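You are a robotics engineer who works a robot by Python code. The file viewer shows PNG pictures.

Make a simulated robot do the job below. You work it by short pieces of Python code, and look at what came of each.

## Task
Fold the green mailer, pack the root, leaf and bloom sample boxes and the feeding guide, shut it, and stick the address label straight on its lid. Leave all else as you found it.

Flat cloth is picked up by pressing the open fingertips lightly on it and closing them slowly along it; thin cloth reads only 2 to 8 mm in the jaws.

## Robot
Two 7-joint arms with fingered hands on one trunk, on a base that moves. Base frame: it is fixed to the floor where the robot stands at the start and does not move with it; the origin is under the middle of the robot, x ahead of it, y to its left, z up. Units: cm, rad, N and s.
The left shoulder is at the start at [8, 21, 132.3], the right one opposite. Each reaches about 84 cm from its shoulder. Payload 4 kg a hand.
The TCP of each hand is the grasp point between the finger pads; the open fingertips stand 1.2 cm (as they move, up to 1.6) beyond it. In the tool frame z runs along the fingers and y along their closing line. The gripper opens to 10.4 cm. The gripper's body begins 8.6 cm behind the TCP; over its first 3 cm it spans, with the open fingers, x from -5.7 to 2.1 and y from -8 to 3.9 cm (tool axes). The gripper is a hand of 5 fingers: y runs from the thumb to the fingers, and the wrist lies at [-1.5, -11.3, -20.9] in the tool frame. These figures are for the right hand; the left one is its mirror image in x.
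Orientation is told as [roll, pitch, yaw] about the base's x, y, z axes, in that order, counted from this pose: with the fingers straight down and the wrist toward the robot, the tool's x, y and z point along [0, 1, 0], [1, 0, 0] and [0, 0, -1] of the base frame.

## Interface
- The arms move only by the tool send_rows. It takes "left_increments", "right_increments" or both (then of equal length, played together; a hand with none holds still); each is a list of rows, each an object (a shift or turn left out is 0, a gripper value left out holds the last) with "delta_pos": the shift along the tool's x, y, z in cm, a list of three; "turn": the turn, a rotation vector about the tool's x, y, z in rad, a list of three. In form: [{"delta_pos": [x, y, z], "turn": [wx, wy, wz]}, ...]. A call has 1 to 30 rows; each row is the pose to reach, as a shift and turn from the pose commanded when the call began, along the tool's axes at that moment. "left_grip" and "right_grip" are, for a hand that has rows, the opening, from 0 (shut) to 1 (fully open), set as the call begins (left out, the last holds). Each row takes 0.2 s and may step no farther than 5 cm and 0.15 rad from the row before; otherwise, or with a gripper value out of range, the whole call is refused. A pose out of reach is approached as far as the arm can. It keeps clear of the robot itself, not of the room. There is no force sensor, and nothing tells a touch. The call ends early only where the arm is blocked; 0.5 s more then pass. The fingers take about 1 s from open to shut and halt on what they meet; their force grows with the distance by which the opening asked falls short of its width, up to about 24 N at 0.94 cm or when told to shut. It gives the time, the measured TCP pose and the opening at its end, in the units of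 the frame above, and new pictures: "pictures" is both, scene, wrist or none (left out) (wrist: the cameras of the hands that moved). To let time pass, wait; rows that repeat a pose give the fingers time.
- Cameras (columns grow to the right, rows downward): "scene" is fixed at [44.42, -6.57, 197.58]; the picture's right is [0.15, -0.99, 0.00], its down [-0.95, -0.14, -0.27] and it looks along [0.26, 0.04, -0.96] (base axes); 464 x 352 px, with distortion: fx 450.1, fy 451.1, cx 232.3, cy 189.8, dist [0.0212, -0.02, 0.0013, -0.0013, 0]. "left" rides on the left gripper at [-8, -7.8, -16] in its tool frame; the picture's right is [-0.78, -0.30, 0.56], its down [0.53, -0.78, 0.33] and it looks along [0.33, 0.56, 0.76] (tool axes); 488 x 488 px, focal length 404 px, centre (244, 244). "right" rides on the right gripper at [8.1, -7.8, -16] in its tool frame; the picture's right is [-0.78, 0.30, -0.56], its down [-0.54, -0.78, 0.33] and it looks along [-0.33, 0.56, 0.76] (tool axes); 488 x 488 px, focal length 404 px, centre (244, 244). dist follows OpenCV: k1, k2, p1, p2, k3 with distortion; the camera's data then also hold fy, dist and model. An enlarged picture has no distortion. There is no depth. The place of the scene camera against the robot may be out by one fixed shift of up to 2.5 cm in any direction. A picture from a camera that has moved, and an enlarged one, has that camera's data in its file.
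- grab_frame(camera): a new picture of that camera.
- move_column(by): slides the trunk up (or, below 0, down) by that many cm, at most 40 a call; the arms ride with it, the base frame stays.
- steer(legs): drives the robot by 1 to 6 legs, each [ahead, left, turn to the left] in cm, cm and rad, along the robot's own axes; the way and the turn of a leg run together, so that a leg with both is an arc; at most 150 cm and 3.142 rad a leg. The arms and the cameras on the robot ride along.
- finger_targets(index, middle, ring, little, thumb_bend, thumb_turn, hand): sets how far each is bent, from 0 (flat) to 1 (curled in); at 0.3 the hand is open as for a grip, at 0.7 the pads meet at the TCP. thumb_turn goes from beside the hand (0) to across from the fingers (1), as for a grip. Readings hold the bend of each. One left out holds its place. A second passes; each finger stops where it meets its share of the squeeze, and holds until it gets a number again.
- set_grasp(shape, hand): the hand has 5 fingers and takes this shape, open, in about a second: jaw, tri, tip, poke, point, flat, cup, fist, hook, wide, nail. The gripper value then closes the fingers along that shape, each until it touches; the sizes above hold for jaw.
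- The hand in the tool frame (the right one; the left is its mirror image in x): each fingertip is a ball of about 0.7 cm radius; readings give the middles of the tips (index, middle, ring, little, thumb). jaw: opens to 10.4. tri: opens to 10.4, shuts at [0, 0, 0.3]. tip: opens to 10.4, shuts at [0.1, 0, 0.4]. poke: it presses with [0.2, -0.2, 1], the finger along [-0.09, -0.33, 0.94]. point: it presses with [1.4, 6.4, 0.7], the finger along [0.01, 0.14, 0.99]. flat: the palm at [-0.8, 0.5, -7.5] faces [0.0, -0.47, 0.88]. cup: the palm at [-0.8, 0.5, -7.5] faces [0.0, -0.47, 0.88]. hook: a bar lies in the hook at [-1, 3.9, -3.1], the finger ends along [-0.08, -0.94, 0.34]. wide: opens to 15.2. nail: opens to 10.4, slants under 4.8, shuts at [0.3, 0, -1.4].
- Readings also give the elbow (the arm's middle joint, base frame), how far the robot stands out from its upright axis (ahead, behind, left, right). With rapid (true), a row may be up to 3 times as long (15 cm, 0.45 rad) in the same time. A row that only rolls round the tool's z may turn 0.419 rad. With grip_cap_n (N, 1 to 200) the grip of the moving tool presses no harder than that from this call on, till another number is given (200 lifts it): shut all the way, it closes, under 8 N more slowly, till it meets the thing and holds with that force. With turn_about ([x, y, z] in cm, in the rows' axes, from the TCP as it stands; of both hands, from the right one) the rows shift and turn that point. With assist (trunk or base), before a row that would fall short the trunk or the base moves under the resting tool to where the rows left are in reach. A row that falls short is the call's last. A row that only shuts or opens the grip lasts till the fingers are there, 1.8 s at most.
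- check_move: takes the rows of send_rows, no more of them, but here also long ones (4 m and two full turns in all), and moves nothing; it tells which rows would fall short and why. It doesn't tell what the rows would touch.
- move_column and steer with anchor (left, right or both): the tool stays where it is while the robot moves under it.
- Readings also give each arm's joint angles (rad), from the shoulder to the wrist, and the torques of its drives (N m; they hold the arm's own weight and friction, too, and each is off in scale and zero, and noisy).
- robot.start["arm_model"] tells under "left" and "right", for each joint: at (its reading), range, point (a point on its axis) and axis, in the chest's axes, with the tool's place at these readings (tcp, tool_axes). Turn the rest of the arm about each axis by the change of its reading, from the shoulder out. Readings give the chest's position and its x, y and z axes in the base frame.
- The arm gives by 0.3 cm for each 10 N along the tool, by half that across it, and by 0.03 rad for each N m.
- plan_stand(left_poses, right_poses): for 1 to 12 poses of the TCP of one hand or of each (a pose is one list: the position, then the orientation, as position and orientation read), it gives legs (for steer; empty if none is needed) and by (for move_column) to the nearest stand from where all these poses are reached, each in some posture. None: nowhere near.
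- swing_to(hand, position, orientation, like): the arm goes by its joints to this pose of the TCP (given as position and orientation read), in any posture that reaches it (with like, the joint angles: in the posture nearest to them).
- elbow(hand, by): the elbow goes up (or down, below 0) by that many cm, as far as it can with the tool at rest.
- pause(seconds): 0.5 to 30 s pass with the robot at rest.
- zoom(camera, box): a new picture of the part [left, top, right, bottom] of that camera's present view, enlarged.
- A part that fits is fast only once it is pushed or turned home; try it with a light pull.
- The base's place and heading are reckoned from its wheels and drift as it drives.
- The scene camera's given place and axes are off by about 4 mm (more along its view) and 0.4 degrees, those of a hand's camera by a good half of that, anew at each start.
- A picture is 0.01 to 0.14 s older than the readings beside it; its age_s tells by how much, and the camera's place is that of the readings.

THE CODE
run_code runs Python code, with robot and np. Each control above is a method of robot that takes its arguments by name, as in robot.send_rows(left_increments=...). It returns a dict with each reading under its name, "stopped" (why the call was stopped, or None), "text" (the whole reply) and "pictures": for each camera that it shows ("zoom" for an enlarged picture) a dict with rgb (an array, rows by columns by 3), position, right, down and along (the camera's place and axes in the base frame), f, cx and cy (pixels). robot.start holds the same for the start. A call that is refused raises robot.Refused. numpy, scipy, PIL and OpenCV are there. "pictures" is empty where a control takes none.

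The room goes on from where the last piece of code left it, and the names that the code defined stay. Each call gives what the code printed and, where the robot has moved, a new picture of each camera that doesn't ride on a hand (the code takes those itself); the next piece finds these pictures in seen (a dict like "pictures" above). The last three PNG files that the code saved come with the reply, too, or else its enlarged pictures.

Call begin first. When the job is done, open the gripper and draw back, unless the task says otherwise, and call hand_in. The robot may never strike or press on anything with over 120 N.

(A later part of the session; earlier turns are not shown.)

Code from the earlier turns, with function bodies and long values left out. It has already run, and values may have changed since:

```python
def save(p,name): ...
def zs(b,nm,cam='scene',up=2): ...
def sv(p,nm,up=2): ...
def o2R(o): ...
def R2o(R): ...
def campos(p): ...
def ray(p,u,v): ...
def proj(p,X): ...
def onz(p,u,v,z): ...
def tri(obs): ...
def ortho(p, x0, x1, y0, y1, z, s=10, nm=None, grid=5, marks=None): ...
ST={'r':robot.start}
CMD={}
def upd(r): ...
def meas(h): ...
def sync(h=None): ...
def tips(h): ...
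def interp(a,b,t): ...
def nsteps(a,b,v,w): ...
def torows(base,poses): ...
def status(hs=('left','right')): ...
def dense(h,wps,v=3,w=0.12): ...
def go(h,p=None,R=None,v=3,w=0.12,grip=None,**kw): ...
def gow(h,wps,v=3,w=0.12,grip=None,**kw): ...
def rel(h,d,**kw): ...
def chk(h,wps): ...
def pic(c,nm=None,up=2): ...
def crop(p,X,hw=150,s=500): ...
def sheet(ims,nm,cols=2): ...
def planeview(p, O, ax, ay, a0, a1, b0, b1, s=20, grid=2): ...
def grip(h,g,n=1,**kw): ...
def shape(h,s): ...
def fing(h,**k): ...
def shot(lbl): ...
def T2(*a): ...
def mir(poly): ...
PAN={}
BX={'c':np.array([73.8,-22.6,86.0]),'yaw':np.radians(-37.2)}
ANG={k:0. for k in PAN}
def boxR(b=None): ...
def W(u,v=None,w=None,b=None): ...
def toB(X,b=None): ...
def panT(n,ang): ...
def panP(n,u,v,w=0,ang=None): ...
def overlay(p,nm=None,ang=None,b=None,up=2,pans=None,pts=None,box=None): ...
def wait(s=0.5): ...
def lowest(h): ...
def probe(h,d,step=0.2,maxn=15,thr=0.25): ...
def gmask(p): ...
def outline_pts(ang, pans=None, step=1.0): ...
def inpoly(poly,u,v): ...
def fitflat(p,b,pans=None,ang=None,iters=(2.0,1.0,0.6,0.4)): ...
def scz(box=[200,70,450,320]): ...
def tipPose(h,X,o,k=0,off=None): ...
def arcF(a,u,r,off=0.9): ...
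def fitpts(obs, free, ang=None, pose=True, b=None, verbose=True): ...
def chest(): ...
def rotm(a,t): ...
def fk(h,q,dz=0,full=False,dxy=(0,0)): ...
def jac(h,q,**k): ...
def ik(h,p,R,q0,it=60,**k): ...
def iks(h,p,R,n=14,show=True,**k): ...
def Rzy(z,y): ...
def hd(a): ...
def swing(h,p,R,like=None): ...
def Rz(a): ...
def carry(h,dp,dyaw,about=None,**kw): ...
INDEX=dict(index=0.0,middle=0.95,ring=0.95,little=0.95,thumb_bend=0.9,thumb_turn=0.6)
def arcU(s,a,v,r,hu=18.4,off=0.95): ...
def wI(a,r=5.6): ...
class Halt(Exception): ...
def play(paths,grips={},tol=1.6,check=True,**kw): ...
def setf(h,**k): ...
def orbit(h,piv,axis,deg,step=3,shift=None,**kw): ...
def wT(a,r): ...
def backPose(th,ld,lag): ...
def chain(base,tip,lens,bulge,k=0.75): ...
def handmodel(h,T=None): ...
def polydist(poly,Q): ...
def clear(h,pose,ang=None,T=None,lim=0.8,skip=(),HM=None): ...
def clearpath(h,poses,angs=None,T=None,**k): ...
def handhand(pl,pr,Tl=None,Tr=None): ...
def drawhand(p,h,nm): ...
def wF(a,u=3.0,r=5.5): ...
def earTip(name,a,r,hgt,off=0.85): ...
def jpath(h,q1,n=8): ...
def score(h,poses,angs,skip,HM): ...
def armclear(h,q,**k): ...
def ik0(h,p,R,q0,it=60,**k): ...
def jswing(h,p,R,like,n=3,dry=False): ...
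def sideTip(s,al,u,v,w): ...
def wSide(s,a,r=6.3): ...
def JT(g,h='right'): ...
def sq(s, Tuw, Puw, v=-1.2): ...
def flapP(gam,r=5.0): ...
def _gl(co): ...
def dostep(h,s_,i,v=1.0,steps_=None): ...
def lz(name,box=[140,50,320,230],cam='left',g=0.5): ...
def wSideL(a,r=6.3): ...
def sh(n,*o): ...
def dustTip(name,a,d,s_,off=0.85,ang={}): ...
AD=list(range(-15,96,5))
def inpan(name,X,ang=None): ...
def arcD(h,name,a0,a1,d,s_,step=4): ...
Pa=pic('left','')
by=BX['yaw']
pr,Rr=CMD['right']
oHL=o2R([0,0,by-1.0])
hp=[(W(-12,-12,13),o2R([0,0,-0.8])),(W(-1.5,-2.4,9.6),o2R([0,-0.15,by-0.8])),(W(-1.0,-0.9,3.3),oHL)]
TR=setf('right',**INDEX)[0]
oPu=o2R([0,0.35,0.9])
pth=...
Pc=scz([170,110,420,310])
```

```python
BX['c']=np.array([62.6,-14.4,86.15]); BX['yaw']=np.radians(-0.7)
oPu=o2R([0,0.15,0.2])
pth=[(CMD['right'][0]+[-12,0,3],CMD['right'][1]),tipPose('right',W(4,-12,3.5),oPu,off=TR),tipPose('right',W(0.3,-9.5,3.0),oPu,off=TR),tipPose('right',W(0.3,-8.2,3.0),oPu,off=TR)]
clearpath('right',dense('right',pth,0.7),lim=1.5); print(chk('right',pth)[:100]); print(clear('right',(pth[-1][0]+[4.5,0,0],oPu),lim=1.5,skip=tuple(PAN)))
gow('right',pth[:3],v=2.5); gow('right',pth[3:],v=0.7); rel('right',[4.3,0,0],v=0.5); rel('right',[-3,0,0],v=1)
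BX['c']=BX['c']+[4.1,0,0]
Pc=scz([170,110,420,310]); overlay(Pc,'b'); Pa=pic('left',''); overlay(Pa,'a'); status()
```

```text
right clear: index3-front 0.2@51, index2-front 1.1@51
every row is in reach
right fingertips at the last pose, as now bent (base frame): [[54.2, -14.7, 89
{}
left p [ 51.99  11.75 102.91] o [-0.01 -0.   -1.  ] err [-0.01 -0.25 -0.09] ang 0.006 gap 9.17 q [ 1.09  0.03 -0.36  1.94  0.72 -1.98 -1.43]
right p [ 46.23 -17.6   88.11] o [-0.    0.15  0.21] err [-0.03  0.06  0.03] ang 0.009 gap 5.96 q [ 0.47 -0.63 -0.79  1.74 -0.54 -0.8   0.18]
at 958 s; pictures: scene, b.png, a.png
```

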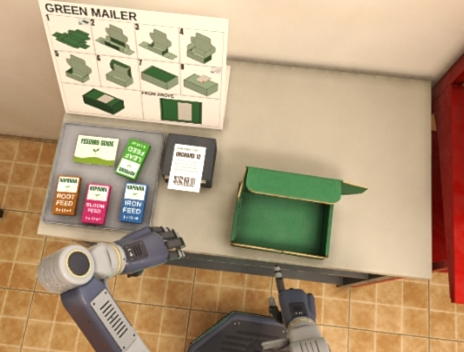

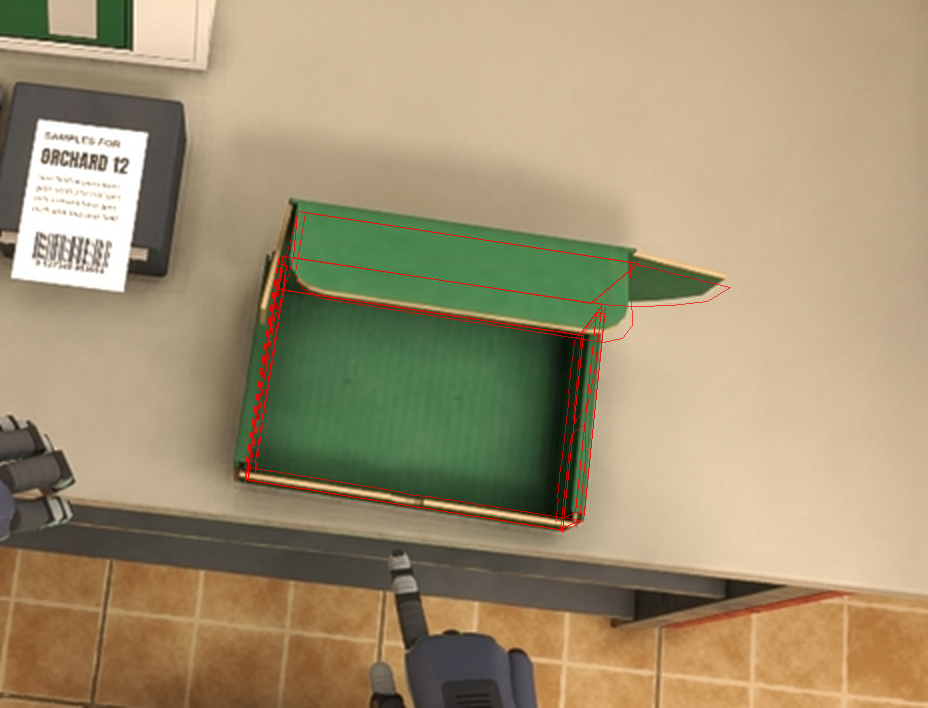

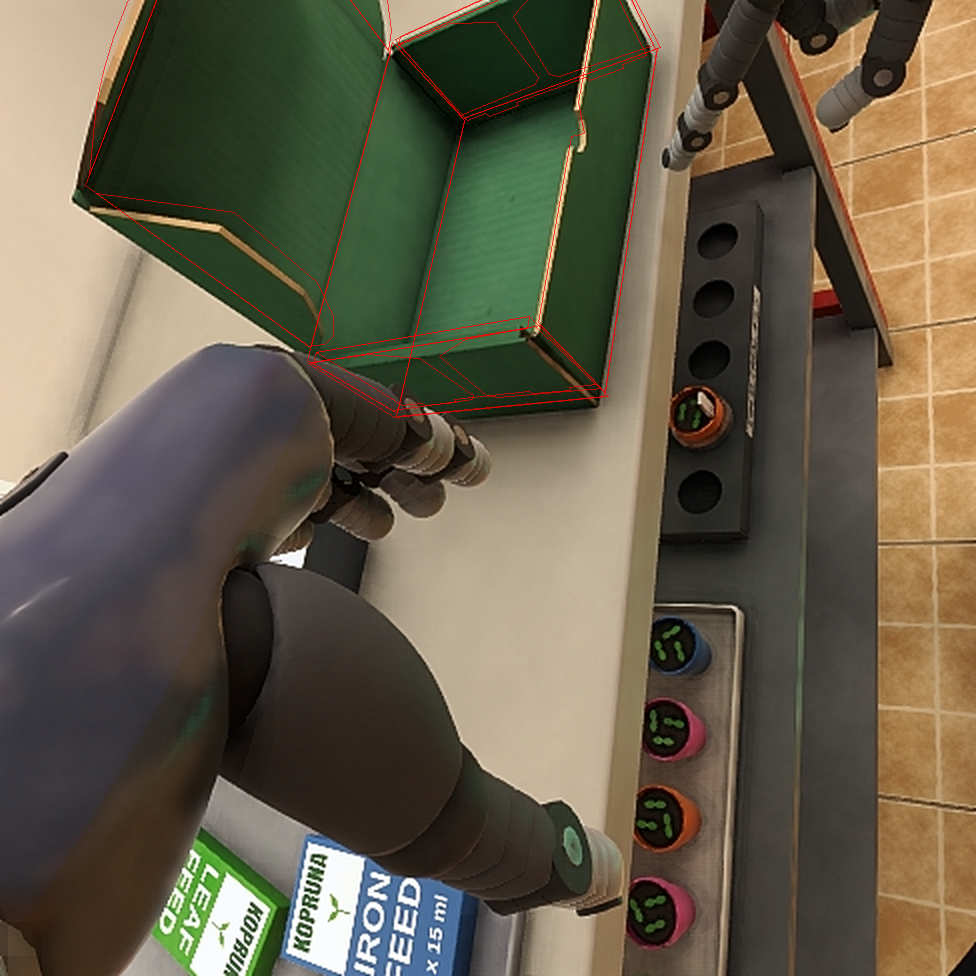

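```python
a3,b3=fitpts([(Pa,222,230,'dustL',-16.3,25.4),(Pa,304,295,'dustL',-16.3,20.4),(Pa,91,210,'dustL',-10.15,27.5),(Pa,598,405,'sideL',-11.13,-7.2),(Pa,655,52,'sideR',11.13,-7.2),(Pa,463,121,'base',10.5,7.0),(Pa,537,331,'front',-10.9,-14.1),(Pc,724,280,'dustR',16.3,25.4),(Pc,262,311,'dustL',-16.3,25.4),(Pc,291,199,'lid',-10.15,28),(Pc,636,250,'lid',10.15,28),(Pc,240,473,'front',-10.9,-14.1),(Pc,575,526,'front',10.9,-14.1),(Pc,316,292,'tuck',-8,34.6)],['lid','back','dustL','front','tuck'])
BX.update(b3); ANG.update(a3); by=BX['yaw']; Vb=boxR()[:,1]; Ub=boxR()[:,0]
oHL=o2R([0,0,by-1.0])
hp=[(W(-12,-12,13),o2R([0,0,-0.8])),(W(-1.5,-2.4,9.6),o2R([0,-0.15,by-0.8])),(W(-1.0,-1.1,3.3),oHL)]
clearpath('left',dense('left',hp,0.7),T=JT(0.6,'left'),lim=1.5,skip=('table','base')); print(chk('left',hp)[:100])
for o_ in ([0.15,0.15,by+1.35],[0.2,0.35,by+1.25],[0.3,0.4,by+1.1]):
    oD=o2R(o_); wD=[tipPose('right',dustTip('dustR',a,4.6,6.0),oD,off=TR) for a in AD+[100,110,120]]
    clearpath('right',wD,[{'dustR':max(0,a)} for a in AD+[100,110,120]],lim=2.5); print(min(handhand(hp[-1],x,Tl=JT(0.9,'left')) for x in wD[::3]))
    for x in (wD[0],wD[-1]): q,e,m=ik0('right',x[0],x[1],[0.6,0.3,-0.6,1.4,0.8,-1.6,-1.2]); print(q,round(e,2),armclear('right',q))
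```

```text
{'lid': np.float64(13.4), 'back': np.float64(82.5), 'dustL': np.float64(82.9), 'front': np.float64(83.9), 'tuck': np.float64(60.7)} [ 66.95 -14.03  86.15] yaw -1.1 res [ 1  0  1  2 -4 -5  3  0  2  2 -2  9  3  0  1 -1  3 -6  3  2 -2  5  2 -3 -2 -1  0  0]
  left clear: ok
every row is in reach
left fingertips at the last pose, as now bent (base frame): [[68.2, -18.0, 89.
  right clear: index3-dustR -0.2@7, index2-dustR -0.1@3, index1-dustR 0.5@3
(6.1, 'middle1', 'index3')
[ 0.4   0.85 -0.53  0.75  0.9  -1.57 -1.34] 0.0 {'shelf2': 2.8}
[ 0.44  0.6  -0.59  1.16  0.84 -1.61 -1.15] 0.0 {}
  right clear: index3-dustR -0.2@8, index2-dustR -0.1@3, index1-dustR 0.1@3
(6.1, 'middle1', 'index3')
[ 0.37  0.87 -0.58  0.85  0.77 -1.65 -1.06] 0.0 {'shelf2': 4.1}
[ 0.38  0.64 -0.63  1.21  0.71 -1.72 -0.87] 0.0 {}
  right clear: index3-dustR -0.2@10, index2-dustR -0.1@3, index1-dustR 0.1@3
(6.1, 'middle1', 'index3')
[ 0.36  0.85 -0.56  0.87  0.76 -1.7  -0.85] 0.0 {'shelf2': 4.4}
[ 0.37  0.62 -0.6   1.23  0.7  -1.76 -0.67] 0.0 {}
at 958 s; pictures: scene
```

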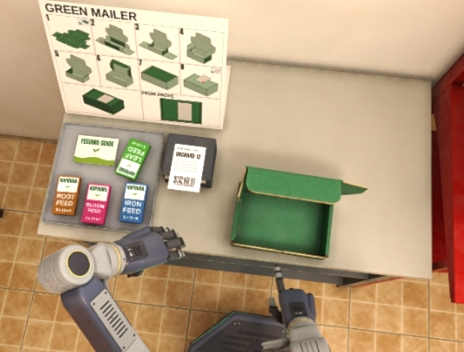

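```python
oD=o2R([0.2,0.3,by+1.25]); wD=[tipPose('right',dustTip('dustR',a,4.6,5.6),oD,off=TR) for a in AD]
gow('right',[([45,-30,98],o2R([0,0.15,0.5])),([57,-38,104],o2R([0.1,0.2,1.0]))],v=3); status(['right']); print(ST['r']['right_elbow'])
gow('left',hp[:1],v=3,grip=0.6); gow('left',hp[1:],v=1.5); go('left',W(-1.0,-1.1,1.8),oHL,v=1,grip=0.9)
probe('left',[0,0,-1],step=0.3,maxn=7,thr=0.65)
pth=[(wD[0][0]+[-3,-5,3],oD),(wD[0][0]+[0.3,-3.5,1],oD),wD[0]]
clearpath('right',dense('right',pth,0.7),lim=2.5); print(chk('right',pth+wD[1::2])[:300]); status()
```

```text
right p [ 56.68 -38.12 104.03] o [0.1 0.2 1. ] err [-0.32 -0.12  0.03] ang 0.004 gap 5.95 q [ 0.15  0.2   0.17  1.87  0.47 -1.99 -1.08]
[32.11, -37.68, 110.49]
-87.65 e 0.04 [-87.18 -87.31 -87.6  -89.32 -87.32] [-0.15  6.62  1.47  5.9   0.37  0.8  -0.04]
-87.35 e -0.08 [-87.02 -87.14 -87.43 -89.15 -87.12] [ 0.05  5.58  0.81  4.95  0.31  0.5  -0.07]
-87.05 e -0.28 [-86.96 -87.12 -87.39 -89.11 -86.97] [-0.47  5.76  0.67  2.71 -0.01 -0.05 -0.12]
-86.75 e -0.54 [-86.96 -87.12 -87.39 -89.12 -86.87] [-0.03  3.83  0.33  1.03 -0.42 -0.28 -0.24]
-86.45 e -0.84 [-87.01 -87.04 -87.45 -89.18 -86.82] [-0.1   3.82 -0.21 -1.13 -0.94 -0.44 -0.23]
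  right clear: wrist-shelf2 -1.2@20, index3-dustR 1.2@32, index2-dustR 1.3@32, index1-dustR 1.3@32
every row is in reach
right fingertips at the last pose, as now bent (base frame): [[69.4, -24.9, 98.5], [68.4, -35.1, 103.4], [69.9, -35.8, 103.7], [70.9, -36.0, 103.9], [65.3, -30.7, 100.6]]
left p [ 66.   -13.18  87.29] o [ 0.01 -0.03 -1.02] err [ 0.13 -0.17  0.84] ang 0.029 gap 9.22 q [ 0.59  0.33 -1.12  1.23  0.76 -0.84 -0.78]
right p [ 56.52 -38.04 103.96] o [0.1  0.19 1.  ] err [-0.48 -0.04 -0.04] ang 0.009 gap 5.95 q [ 0.15  0.2   0.16  1.86  0.47 -1.99 -1.08]
at 971 s; pictures: scene
```

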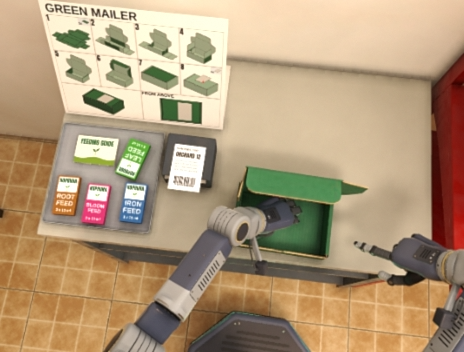

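```python
print(clear('right',CMD['right'],lim=5))
oD=o2R([0.2,0.35,by+1.2]); wD=[tipPose('right',dustTip('dustR',a,4.6,5.6),oD,off=TR) for a in AD]
print(wD[0][0])
pth=[(np.array([61,-35,99.]),oD),(wD[0][0]+[-3,-2.6,-1.0],oD),(wD[0][0]+[0.3,-2.4,-1.0],oD),wD[0]]
clearpath('right',dense('right',pth,0.7),lim=4); clearpath('right',wD,[{'dustR':max(0,a)} for a in AD],lim=4); print(chk('right',pth+wD[1::2])[:300])
qq=ST['r']['right_joint angles']
for x in pth: qq,e,m=ik0('right',x[0],x[1],qq); print(qq,armclear('right',qq))
```

```text
{('wrist', 'shelf2'): 2.5}
[ 72.8  -38.    99.82]
  right clear: index3-dustR 0.1@27, index2-dustR 0.3@26, index1-dustR 1.3@34, palm-dustR 2.8@34, wrist-shelf2 2.9@0, thumb3-dustR 3.2@34, index3-lid 3.6@34, middle1-dustR 3.9@18
  right clear: index3-dustR -0.3@17, index2-dustR 0.1@3, index1-dustR 0.2@3, palm-dustR 2.6@3, thumb3-dustR 3.2@0, index3-lid 3.6@0, middle1-dustR 3.8@3, index2-lid 3.8@20
every row is in reach
right fingertips at the last pose, as now bent (base frame): [[69.4, -24.9, 98.5], [68.0, -34.8, 103.9], [69.4, -35.5, 104.2], [70.5, -35.8, 104.4], [65.1, -30.4, 101.0]]
[ 0.05  0.38  0.04  1.47  0.34 -1.9  -1.08] {}
[ 0.17  0.69  0.04  1.    0.31 -1.79 -1.23] {'shelf2': 2.8}
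[ 0.16  0.81  0.04  0.8   0.31 -1.71 -1.24] {'shelf2': 3.0}
[ 0.11  0.79  0.04  0.87  0.31 -1.74 -1.18] {'shelf2': 4.7}
at 971 s; pictures: scene
```

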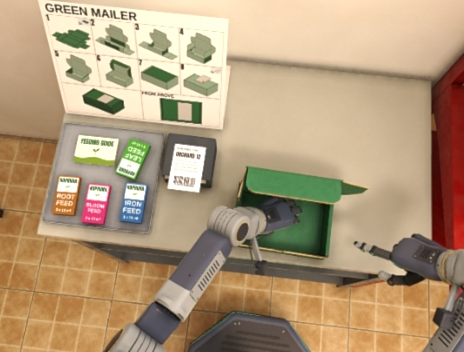

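```python
rel('left',[0,0,0.1],v=1)
pth=[(np.array([61,-35,98.5]),oD),(wD[0][0]+[-3,-2.9,-2.0],oD),(wD[0][0]+[0.3,-2.9,-2.0],oD),wD[0]]
clearpath('right',dense('right',pth,0.5),lim=3.2)
gow('right',pth[:2],v=2); gow('right',pth[2:],v=0.8); status(['right'])
gow('right',wD[1:13],v=0.5); overlay(pic('right',''),'a',ang={**ANG,'dustR':45},pans=['dustR','lid','tuck'])
gow('right',wD[13:22],v=0.5); Pa=pic('right',''); overlay(Pa,'b',ang={**ANG,'dustR':90},pans=['dustR','lid','tuck','sideR']); Pc=scz([170,110,420,310]); overlay(Pc,'c',ang={**ANG,'dustR':90},pans=['dustR','lid','tuck','sideR']); status()
```

```text
right clear: index2-dustR 0.8@38, index3-dustR 0.8@38, index1-dustR 1.3@50, wrist-shelf2 2.8@0, palm-dustR 2.8@51
right p [ 72.67 -38.12  99.94] o [0.2  0.35 1.18] err [-0.13 -0.12  0.12] ang 0.006 gap 5.95 q [ 0.11  0.78  0.04  0.91  0.31 -1.76 -1.18]
left p [ 65.95 -13.22  87.32] o [ 0.01 -0.02 -1.02] err [ 0.08 -0.21  0.77] ang 0.024 gap 9.3 q [ 0.59  0.33 -1.12  1.23  0.75 -0.84 -0.77]
right p [ 66.09 -34.77  99.1 ] o [0.21 0.35 1.19] err [-0.2  -0.27 -0.03] ang 0.007 gap 6.05 q [ 0.04  0.53  0.04  1.26  0.34 -1.85 -1.08]
at 983 s; pictures: scene, a.png, b.png, c.png
```

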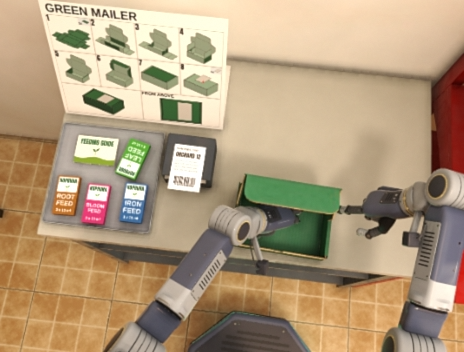

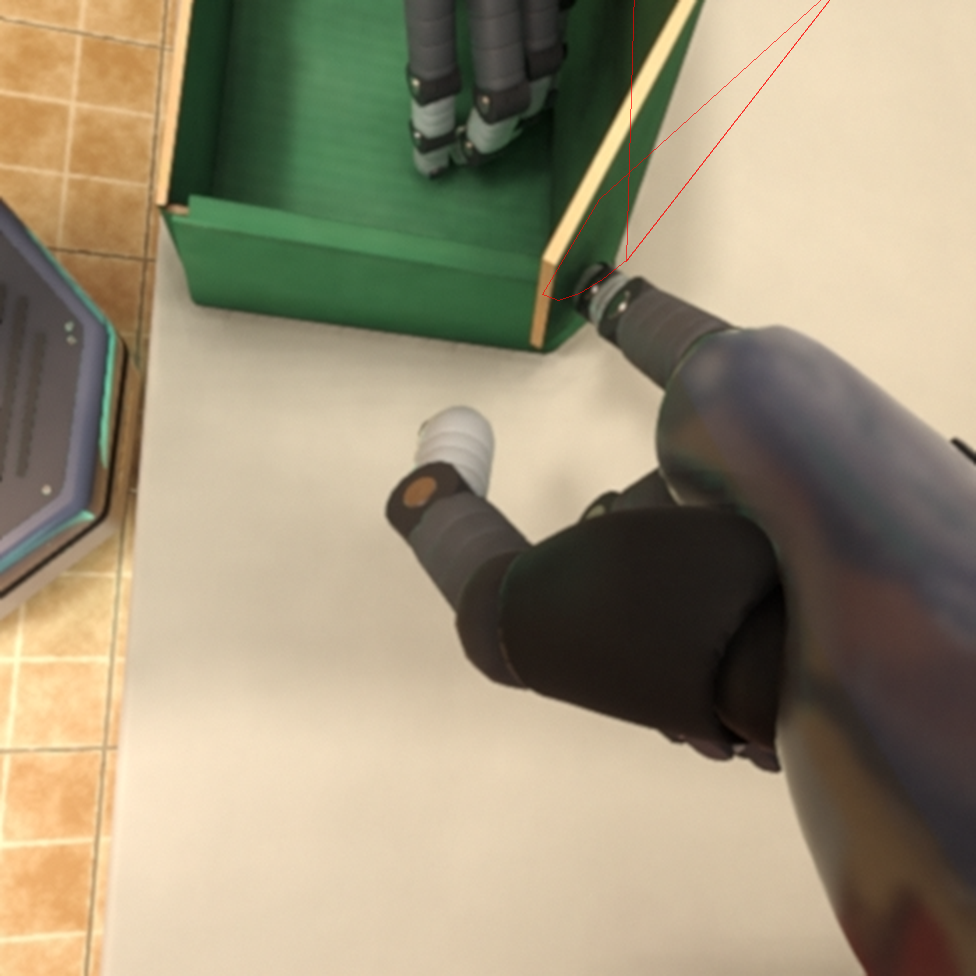

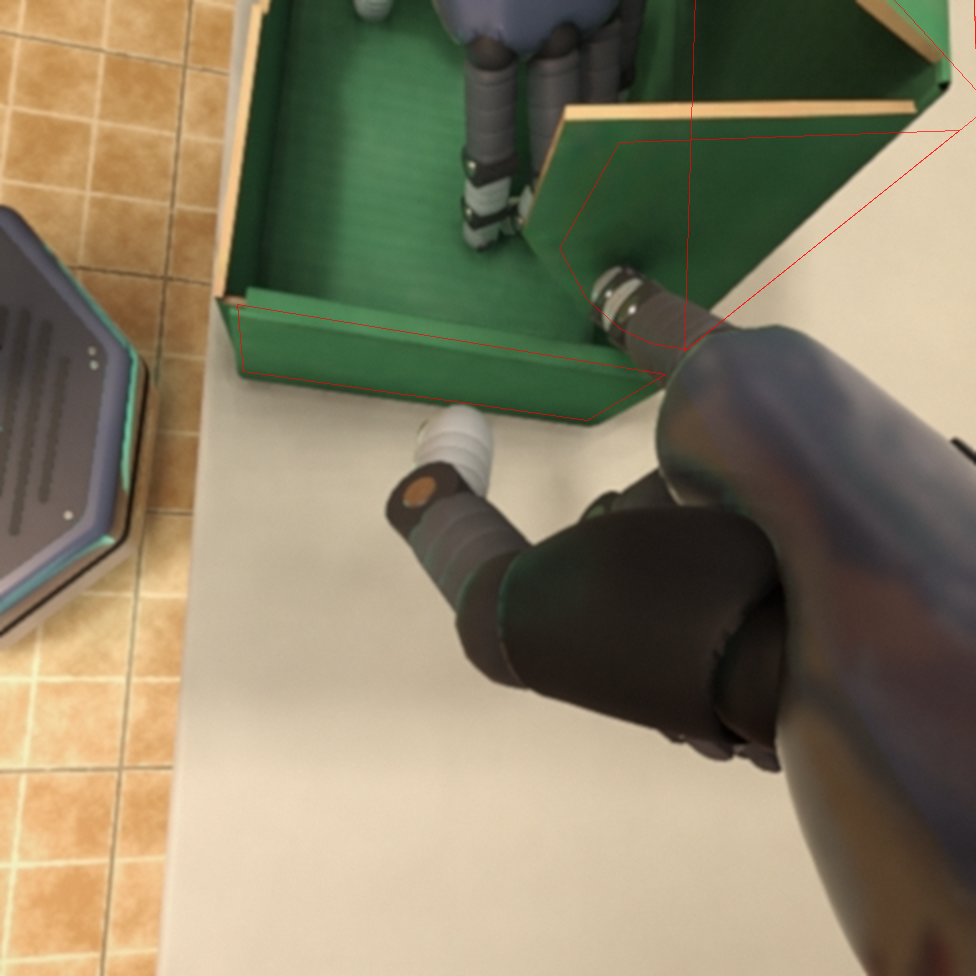

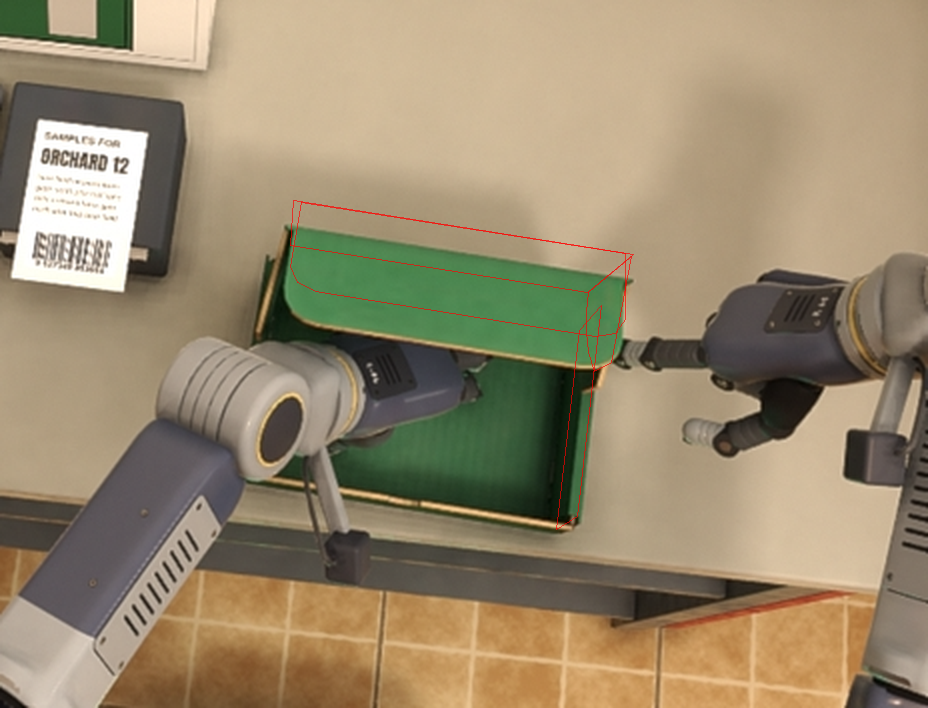

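```python
ANG['dustR']=88
a3,b3=fitpts([(Pa,566,111,'dustR',16.3,25.4),(Pa,524,229,'dustR',16.3,20.4),(Pa,914,106,'dustR',10.15,27.5),(Pa,241,376,'sideR',11.13,-7.2),(Pa,591,425,'sideR',11.13,7.2)],['lid','dustR'])
BR=b3; ANG.update(lid=a3['lid'],dustR=a3['dustR'])
keepB=dict(BX); BX.update(BR); loc=inpan('dustR',tips('right')[0]); print(loc)
p_now=CMD['right'][0].copy(); d_,s__=loc[0]-10.15,loc[1]-14.2
w_=arcD('right','dustR',ANG['dustR'],114,d_,s__); gow('right',w_,v=0.5); print(inpan('dustR',tips('right')[0],{**ANG,'dustR':112}))
Pa=pic('right',''); overlay(Pa,'a',ang={**ANG,'dustR':112},pans=['dustR','lid','tuck'])
gow('right',w_[::-1][1:]+[(p_now+[0.3,-1.8,0],None)],v=0.7)
Pb=pic('right',''); overlay(Pb,'b',ang={**ANG,'dustR':82},pans=['dustR','lid','tuck','sideR']); BX.update(keepB); status()
```

```text
{'lid': np.float64(17.3), 'dustR': np.float64(96.3)} [ 66.39 -13.98  86.15] yaw 0.7 res [  5   4  11  -2  -9   4  -4  -1  -8 -11]
[13.76 19.93 -1.62]
[13.58 20.1  -1.15]
left p [ 65.96 -13.2   87.33] o [ 0.01 -0.02 -1.02] err [ 0.09 -0.19  0.78] ang 0.024 gap 9.41 q [ 0.59  0.33 -1.12  1.23  0.75 -0.85 -0.77]
right p [ 66.31 -36.31  99.12] o [0.2  0.35 1.18] err [-0.28 -0.01 -0.01] ang 0.005 gap 5.74 q [ 0.08  0.55  0.04  1.24  0.33 -1.85 -1.13]
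at 986 s; pictures: scene, a.png, b.png
```

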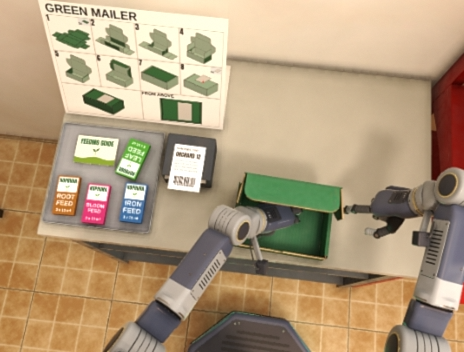

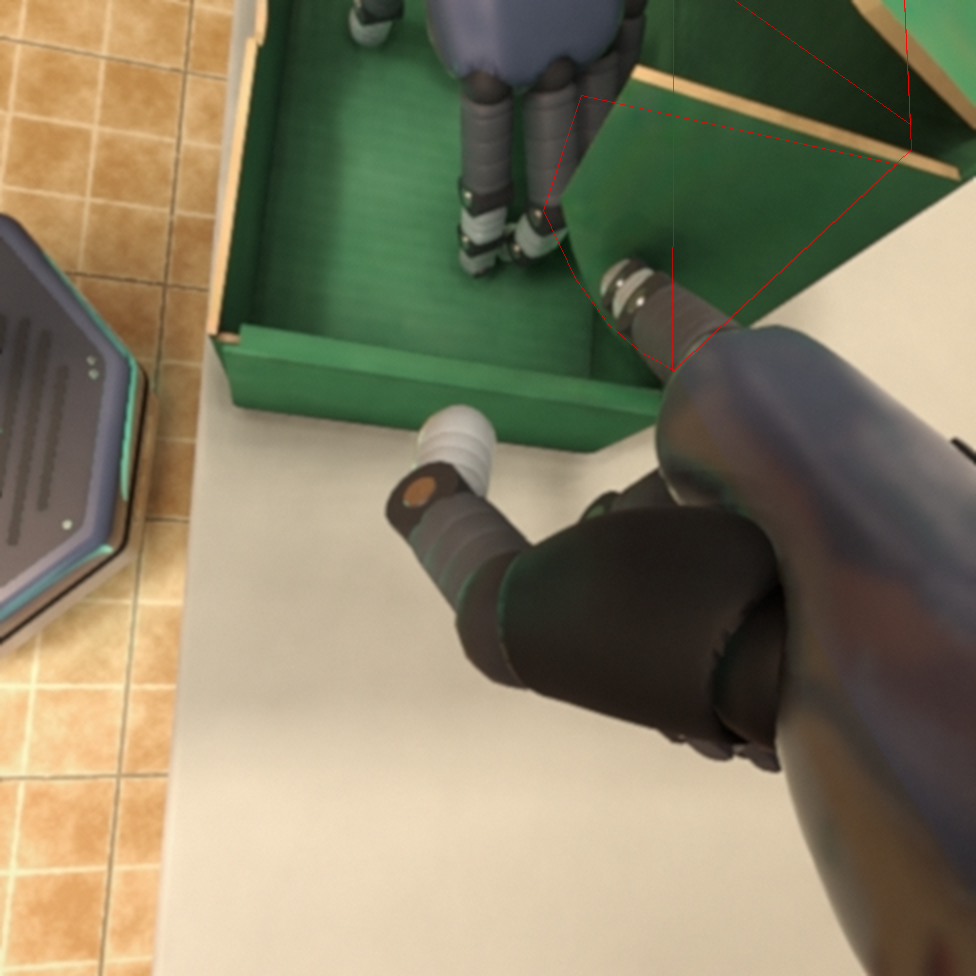

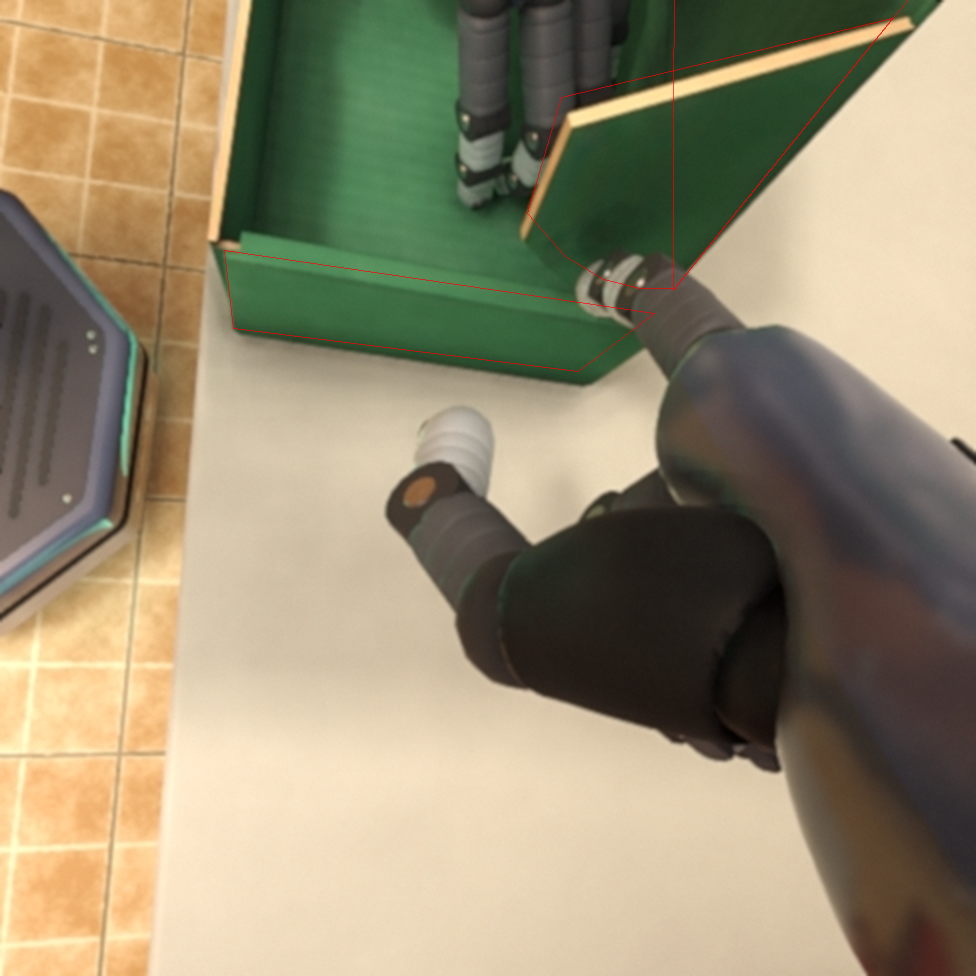

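```python
Pl=pic('left',''); overlay(Pl,'a',ang={**ANG,'dustR':82,'lid':19},pans=['dustR','lid','sideR','innerR']); Pc=scz([300,160,380,240]); overlay(Pc,'b',ang={**ANG,'dustR':82,'lid':19},pans=['dustR','lid'])
a3,b3=fitpts([(Pb,567,119,'dustR',16.3,25.4),(Pb,524,237,'dustR',16.3,20.4),(Pb,911,21,'dustR',10.15,27.5),(Pb,234,332,'sideR',11.13,-7.2),(Pb,586,385,'sideR',11.13,7.2)],['lid','dustR'])
```

```text
{'lid': np.float64(16.5), 'dustR': np.float64(78.1)} [ 66.46 -14.14  86.15] yaw 0.4 res [ 5  2  9 -5 -9  8 -1 -1 -7 -9]
at 986 s; pictures: a.png, b.png
```

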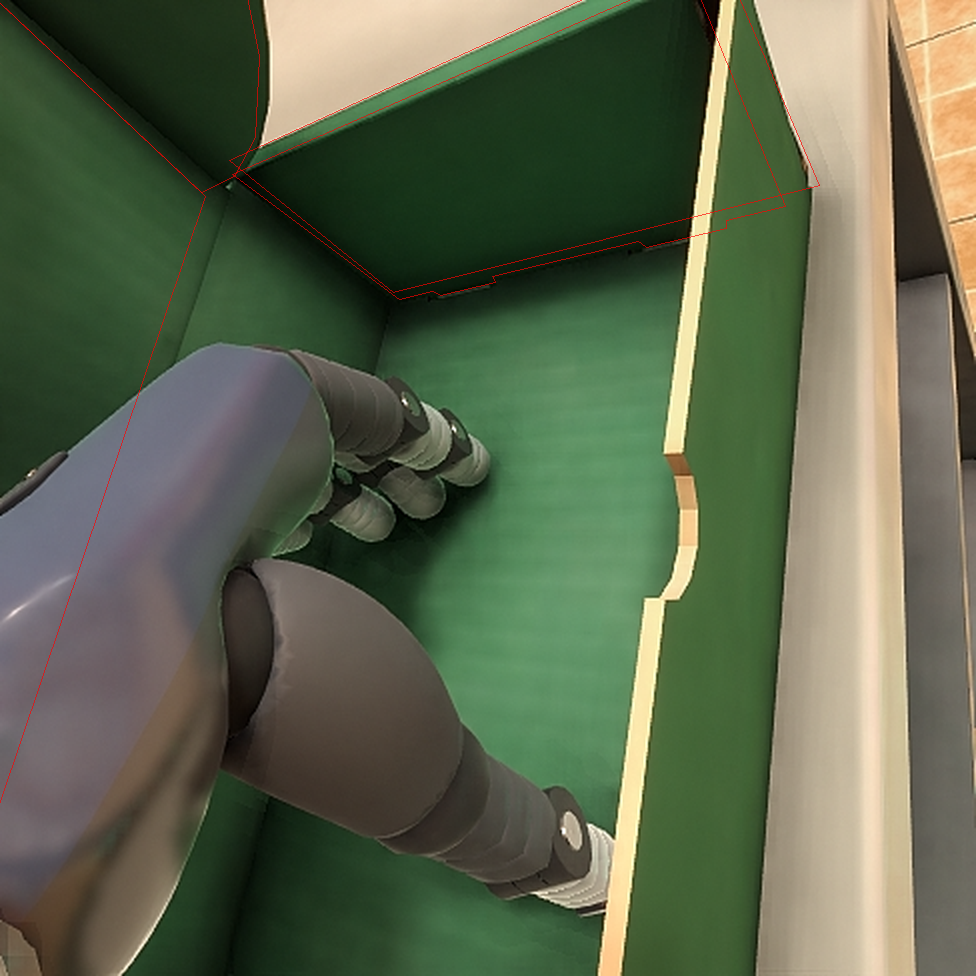

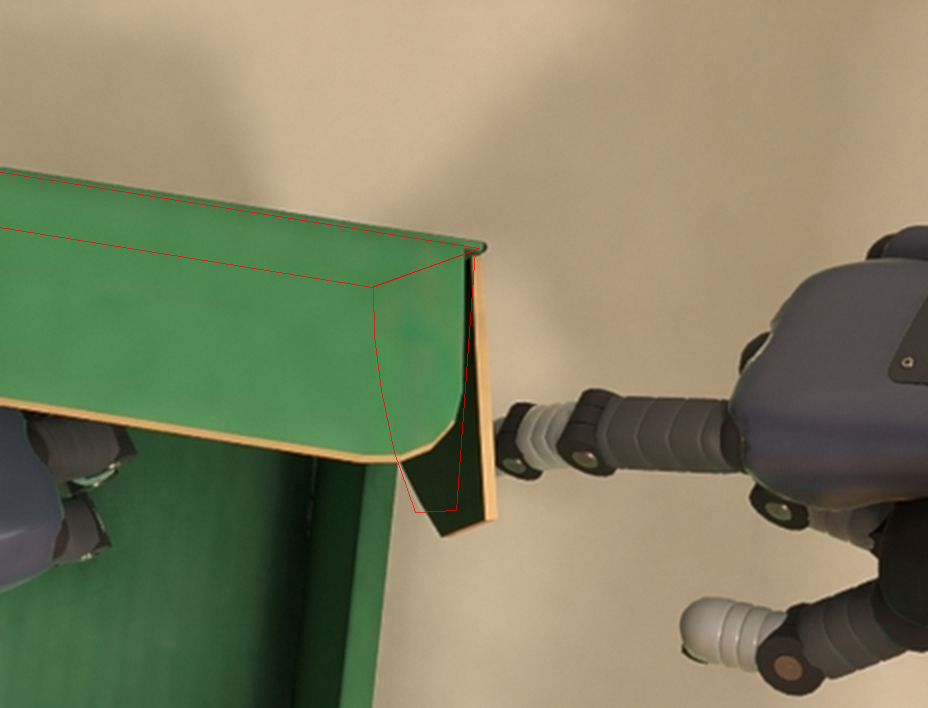

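```python
p_max=w_[-1][0].copy()
ext=dustTip('dustR',121,3.5,5.8)-dustTip('dustR',112,3.5,5.8); print(ext)
gow('right',[(p_now,None)]+w_+[(p_max+ext,None)],v=0.5); wait(0.5)
Pa=pic('right','a')
gow('right',w_[::-1][1:]+[(p_now+[0.3,-1.8,0],None)],v=0.7)
Pb=pic('right','b'); Pc=scz([300,160,380,240]); overlay(Pc,'c',ang={**ANG,'dustR':85,'lid':19},pans=['dustR','lid']); status()
```

```text
[0.13 0.55 0.02]
left p [ 66.08 -13.11  87.31] o [ 0.01 -0.02 -1.02] err [ 0.21 -0.1   0.76] ang 0.024 gap 9.11 q [ 0.59  0.33 -1.12  1.23  0.75 -0.85 -0.77]
right p [ 66.44 -36.39  99.24] o [0.2  0.35 1.18] err [-0.15 -0.09  0.11] ang 0.005 gap 5.78 q [ 0.09  0.55  0.04  1.24  0.33 -1.86 -1.13]
at 991 s; pictures: scene, a.png, b.png, c.png
```

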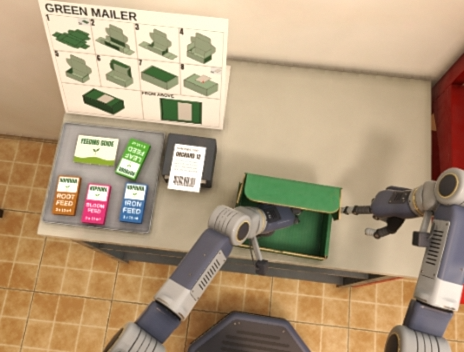

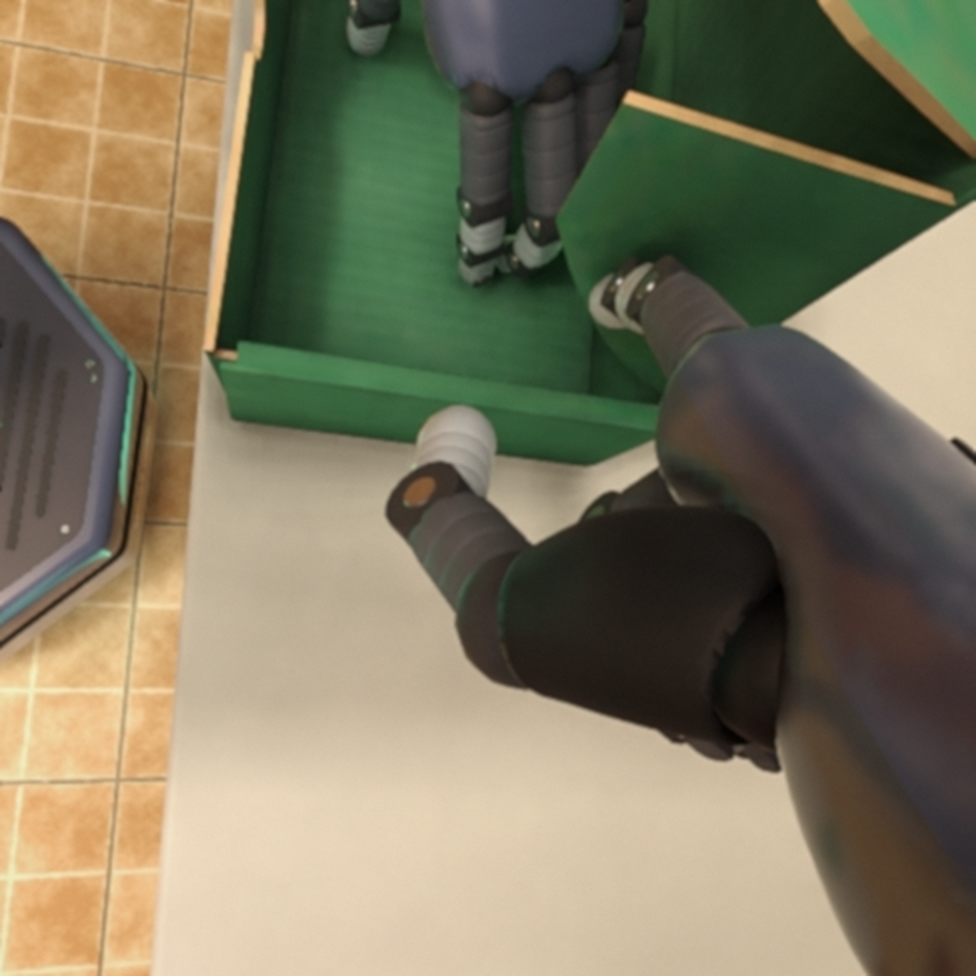

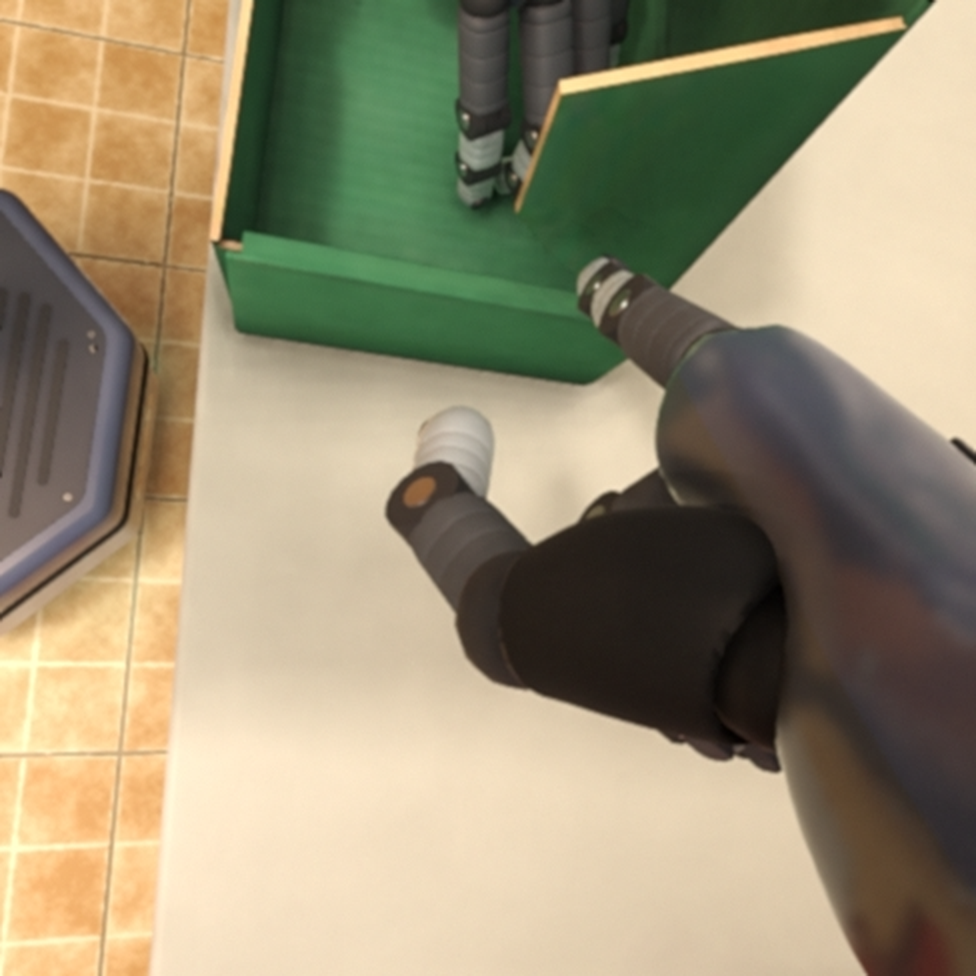

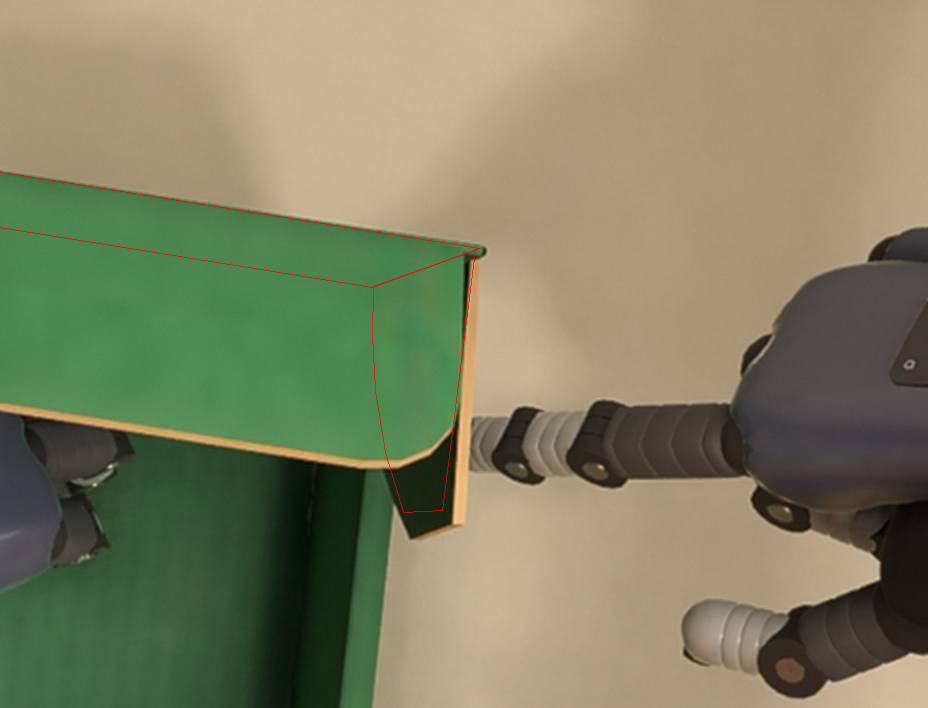

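```python
gow('right',[(p_now,None)]+w_+[(p_max+ext*1.55,None)],v=0.5); wait(0.5)
gow('right',w_[::-1][1:]+[(p_now+[0.3,-1.8,0],None)],v=0.7)
Pc=scz([300,160,380,240]); overlay(Pc,'c',ang={**ANG,'dustR':85,'lid':19},pans=['dustR','lid'])
ANG.update(dustR=85,lid=19)
gow('right',[([58,-36,98],o2R([0.1,0.2,0.9])),([50,-37,98],o2R([0,0,0.6]))],v=2.5)
pl,Rl=CMD['left']
pth=[(pl+[0,0,2],Rl),(W(-1.5,-2.6,5),o2R([0,-0.15,by-0.7])),(W(-1.5,-2.8,9.6),o2R([0,-0.25,by-0.6])),(W(-10,-12,13),o2R([0,0,-0.8]))]
clearpath('left',dense('left',pth,0.7),T=JT(0.6,'left'),lim=1.8,skip=('table','base')); print(chk('left',pth)[:100]); status()
```

```text
left clear: wrist-tuck 0.2@2, thumb2-front 0.3@7, thumb3-front 0.4@7, wrist-dustL 0.8@0, thumb1-front 0.9@7
every row is in reach
left fingertips at the last pose, as now bent (base frame): [[58.5, -8.1, 98.7
left p [ 66.09 -13.11  87.3 ] o [ 0.01 -0.02 -1.02] err [ 0.22 -0.1   0.75] ang 0.020 gap 9.25 q [ 0.58  0.34 -1.12  1.23  0.75 -0.85 -0.76]
right p [ 49.79 -37.11  98.29] o [ 0.   -0.01  0.6 ] err [-0.21 -0.11  0.29] ang 0.007 gap 5.97 q [ 0.22 -0.43  0.2   2.11  0.64 -1.33 -1.04]
at 999 s; pictures: scene, c.png
```

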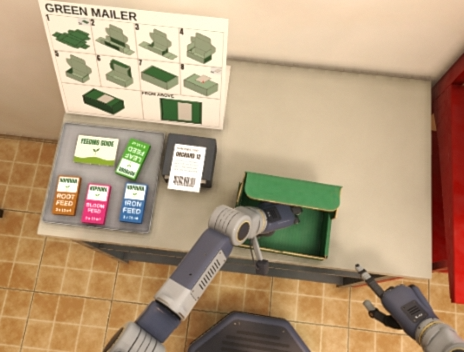

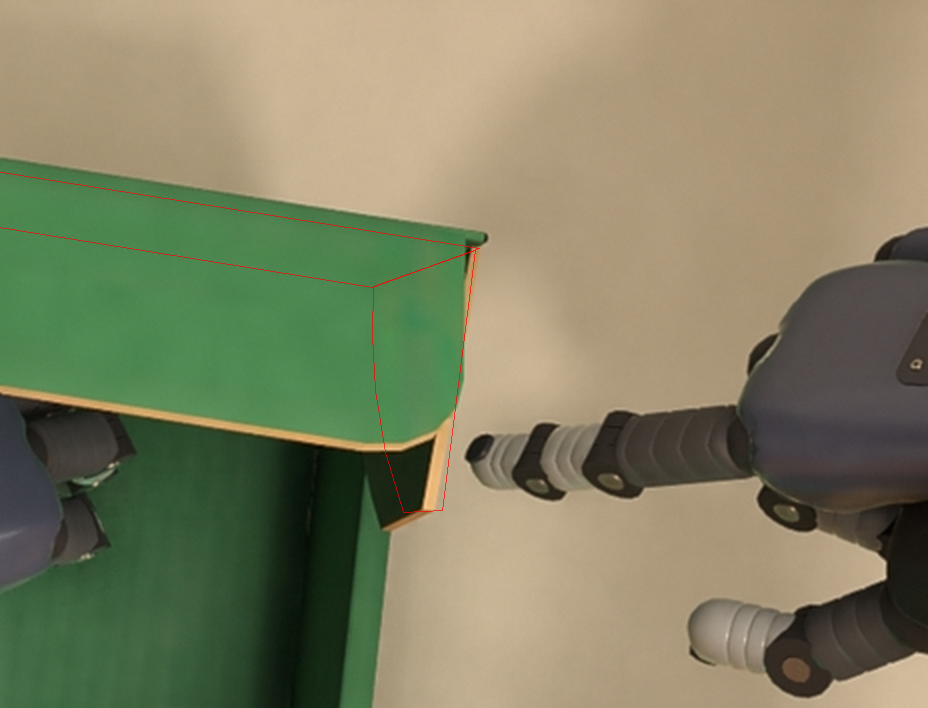

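```python
ANG.update(dustR=87,lid=17.5)
go('left',pl+[0,0,1.4],Rl,v=0.7); grip('left',0.3)
pth=[(W(-1.5,-2.6,3.5),o2R([0,-0.1,by-0.8])),(W(-1.5,-3.0,9.3),o2R([0,-0.3,by-0.6])),(W(-10,-12,13),o2R([0,0,-0.8]))]
clearpath('left',dense('left',pth,0.7),lim=1.8,skip=('table','base'))
gow('left',pth,v=1.5); go('left',[52,6,102],o2R([0,0,-1.0]),v=2.5)
Pc=scz([170,110,420,310]); overlay(Pc,'b'); Pa=pic('left',''); overlay(Pa,'a'); status()
```

```text
left clear: thumb1-front 0.8@3, thumb2-front 1.0@3, thumb3-front 1.3@7
left p [ 51.79   6.03 101.97] o [-0.  0. -1.] err [-0.21  0.03 -0.03] ang 0.004 gap 3.04 q [ 0.95 -0.12 -0.36  2.04  0.63 -1.86 -1.37]
right p [ 49.82 -37.14  98.27] o [ 0.  -0.   0.6] err [-0.18 -0.14  0.27] ang 0.005 gap 5.97 q [ 0.22 -0.43  0.2   2.11  0.64 -1.33 -1.04]
at 1007 s; pictures: scene, b.png, a.png
```

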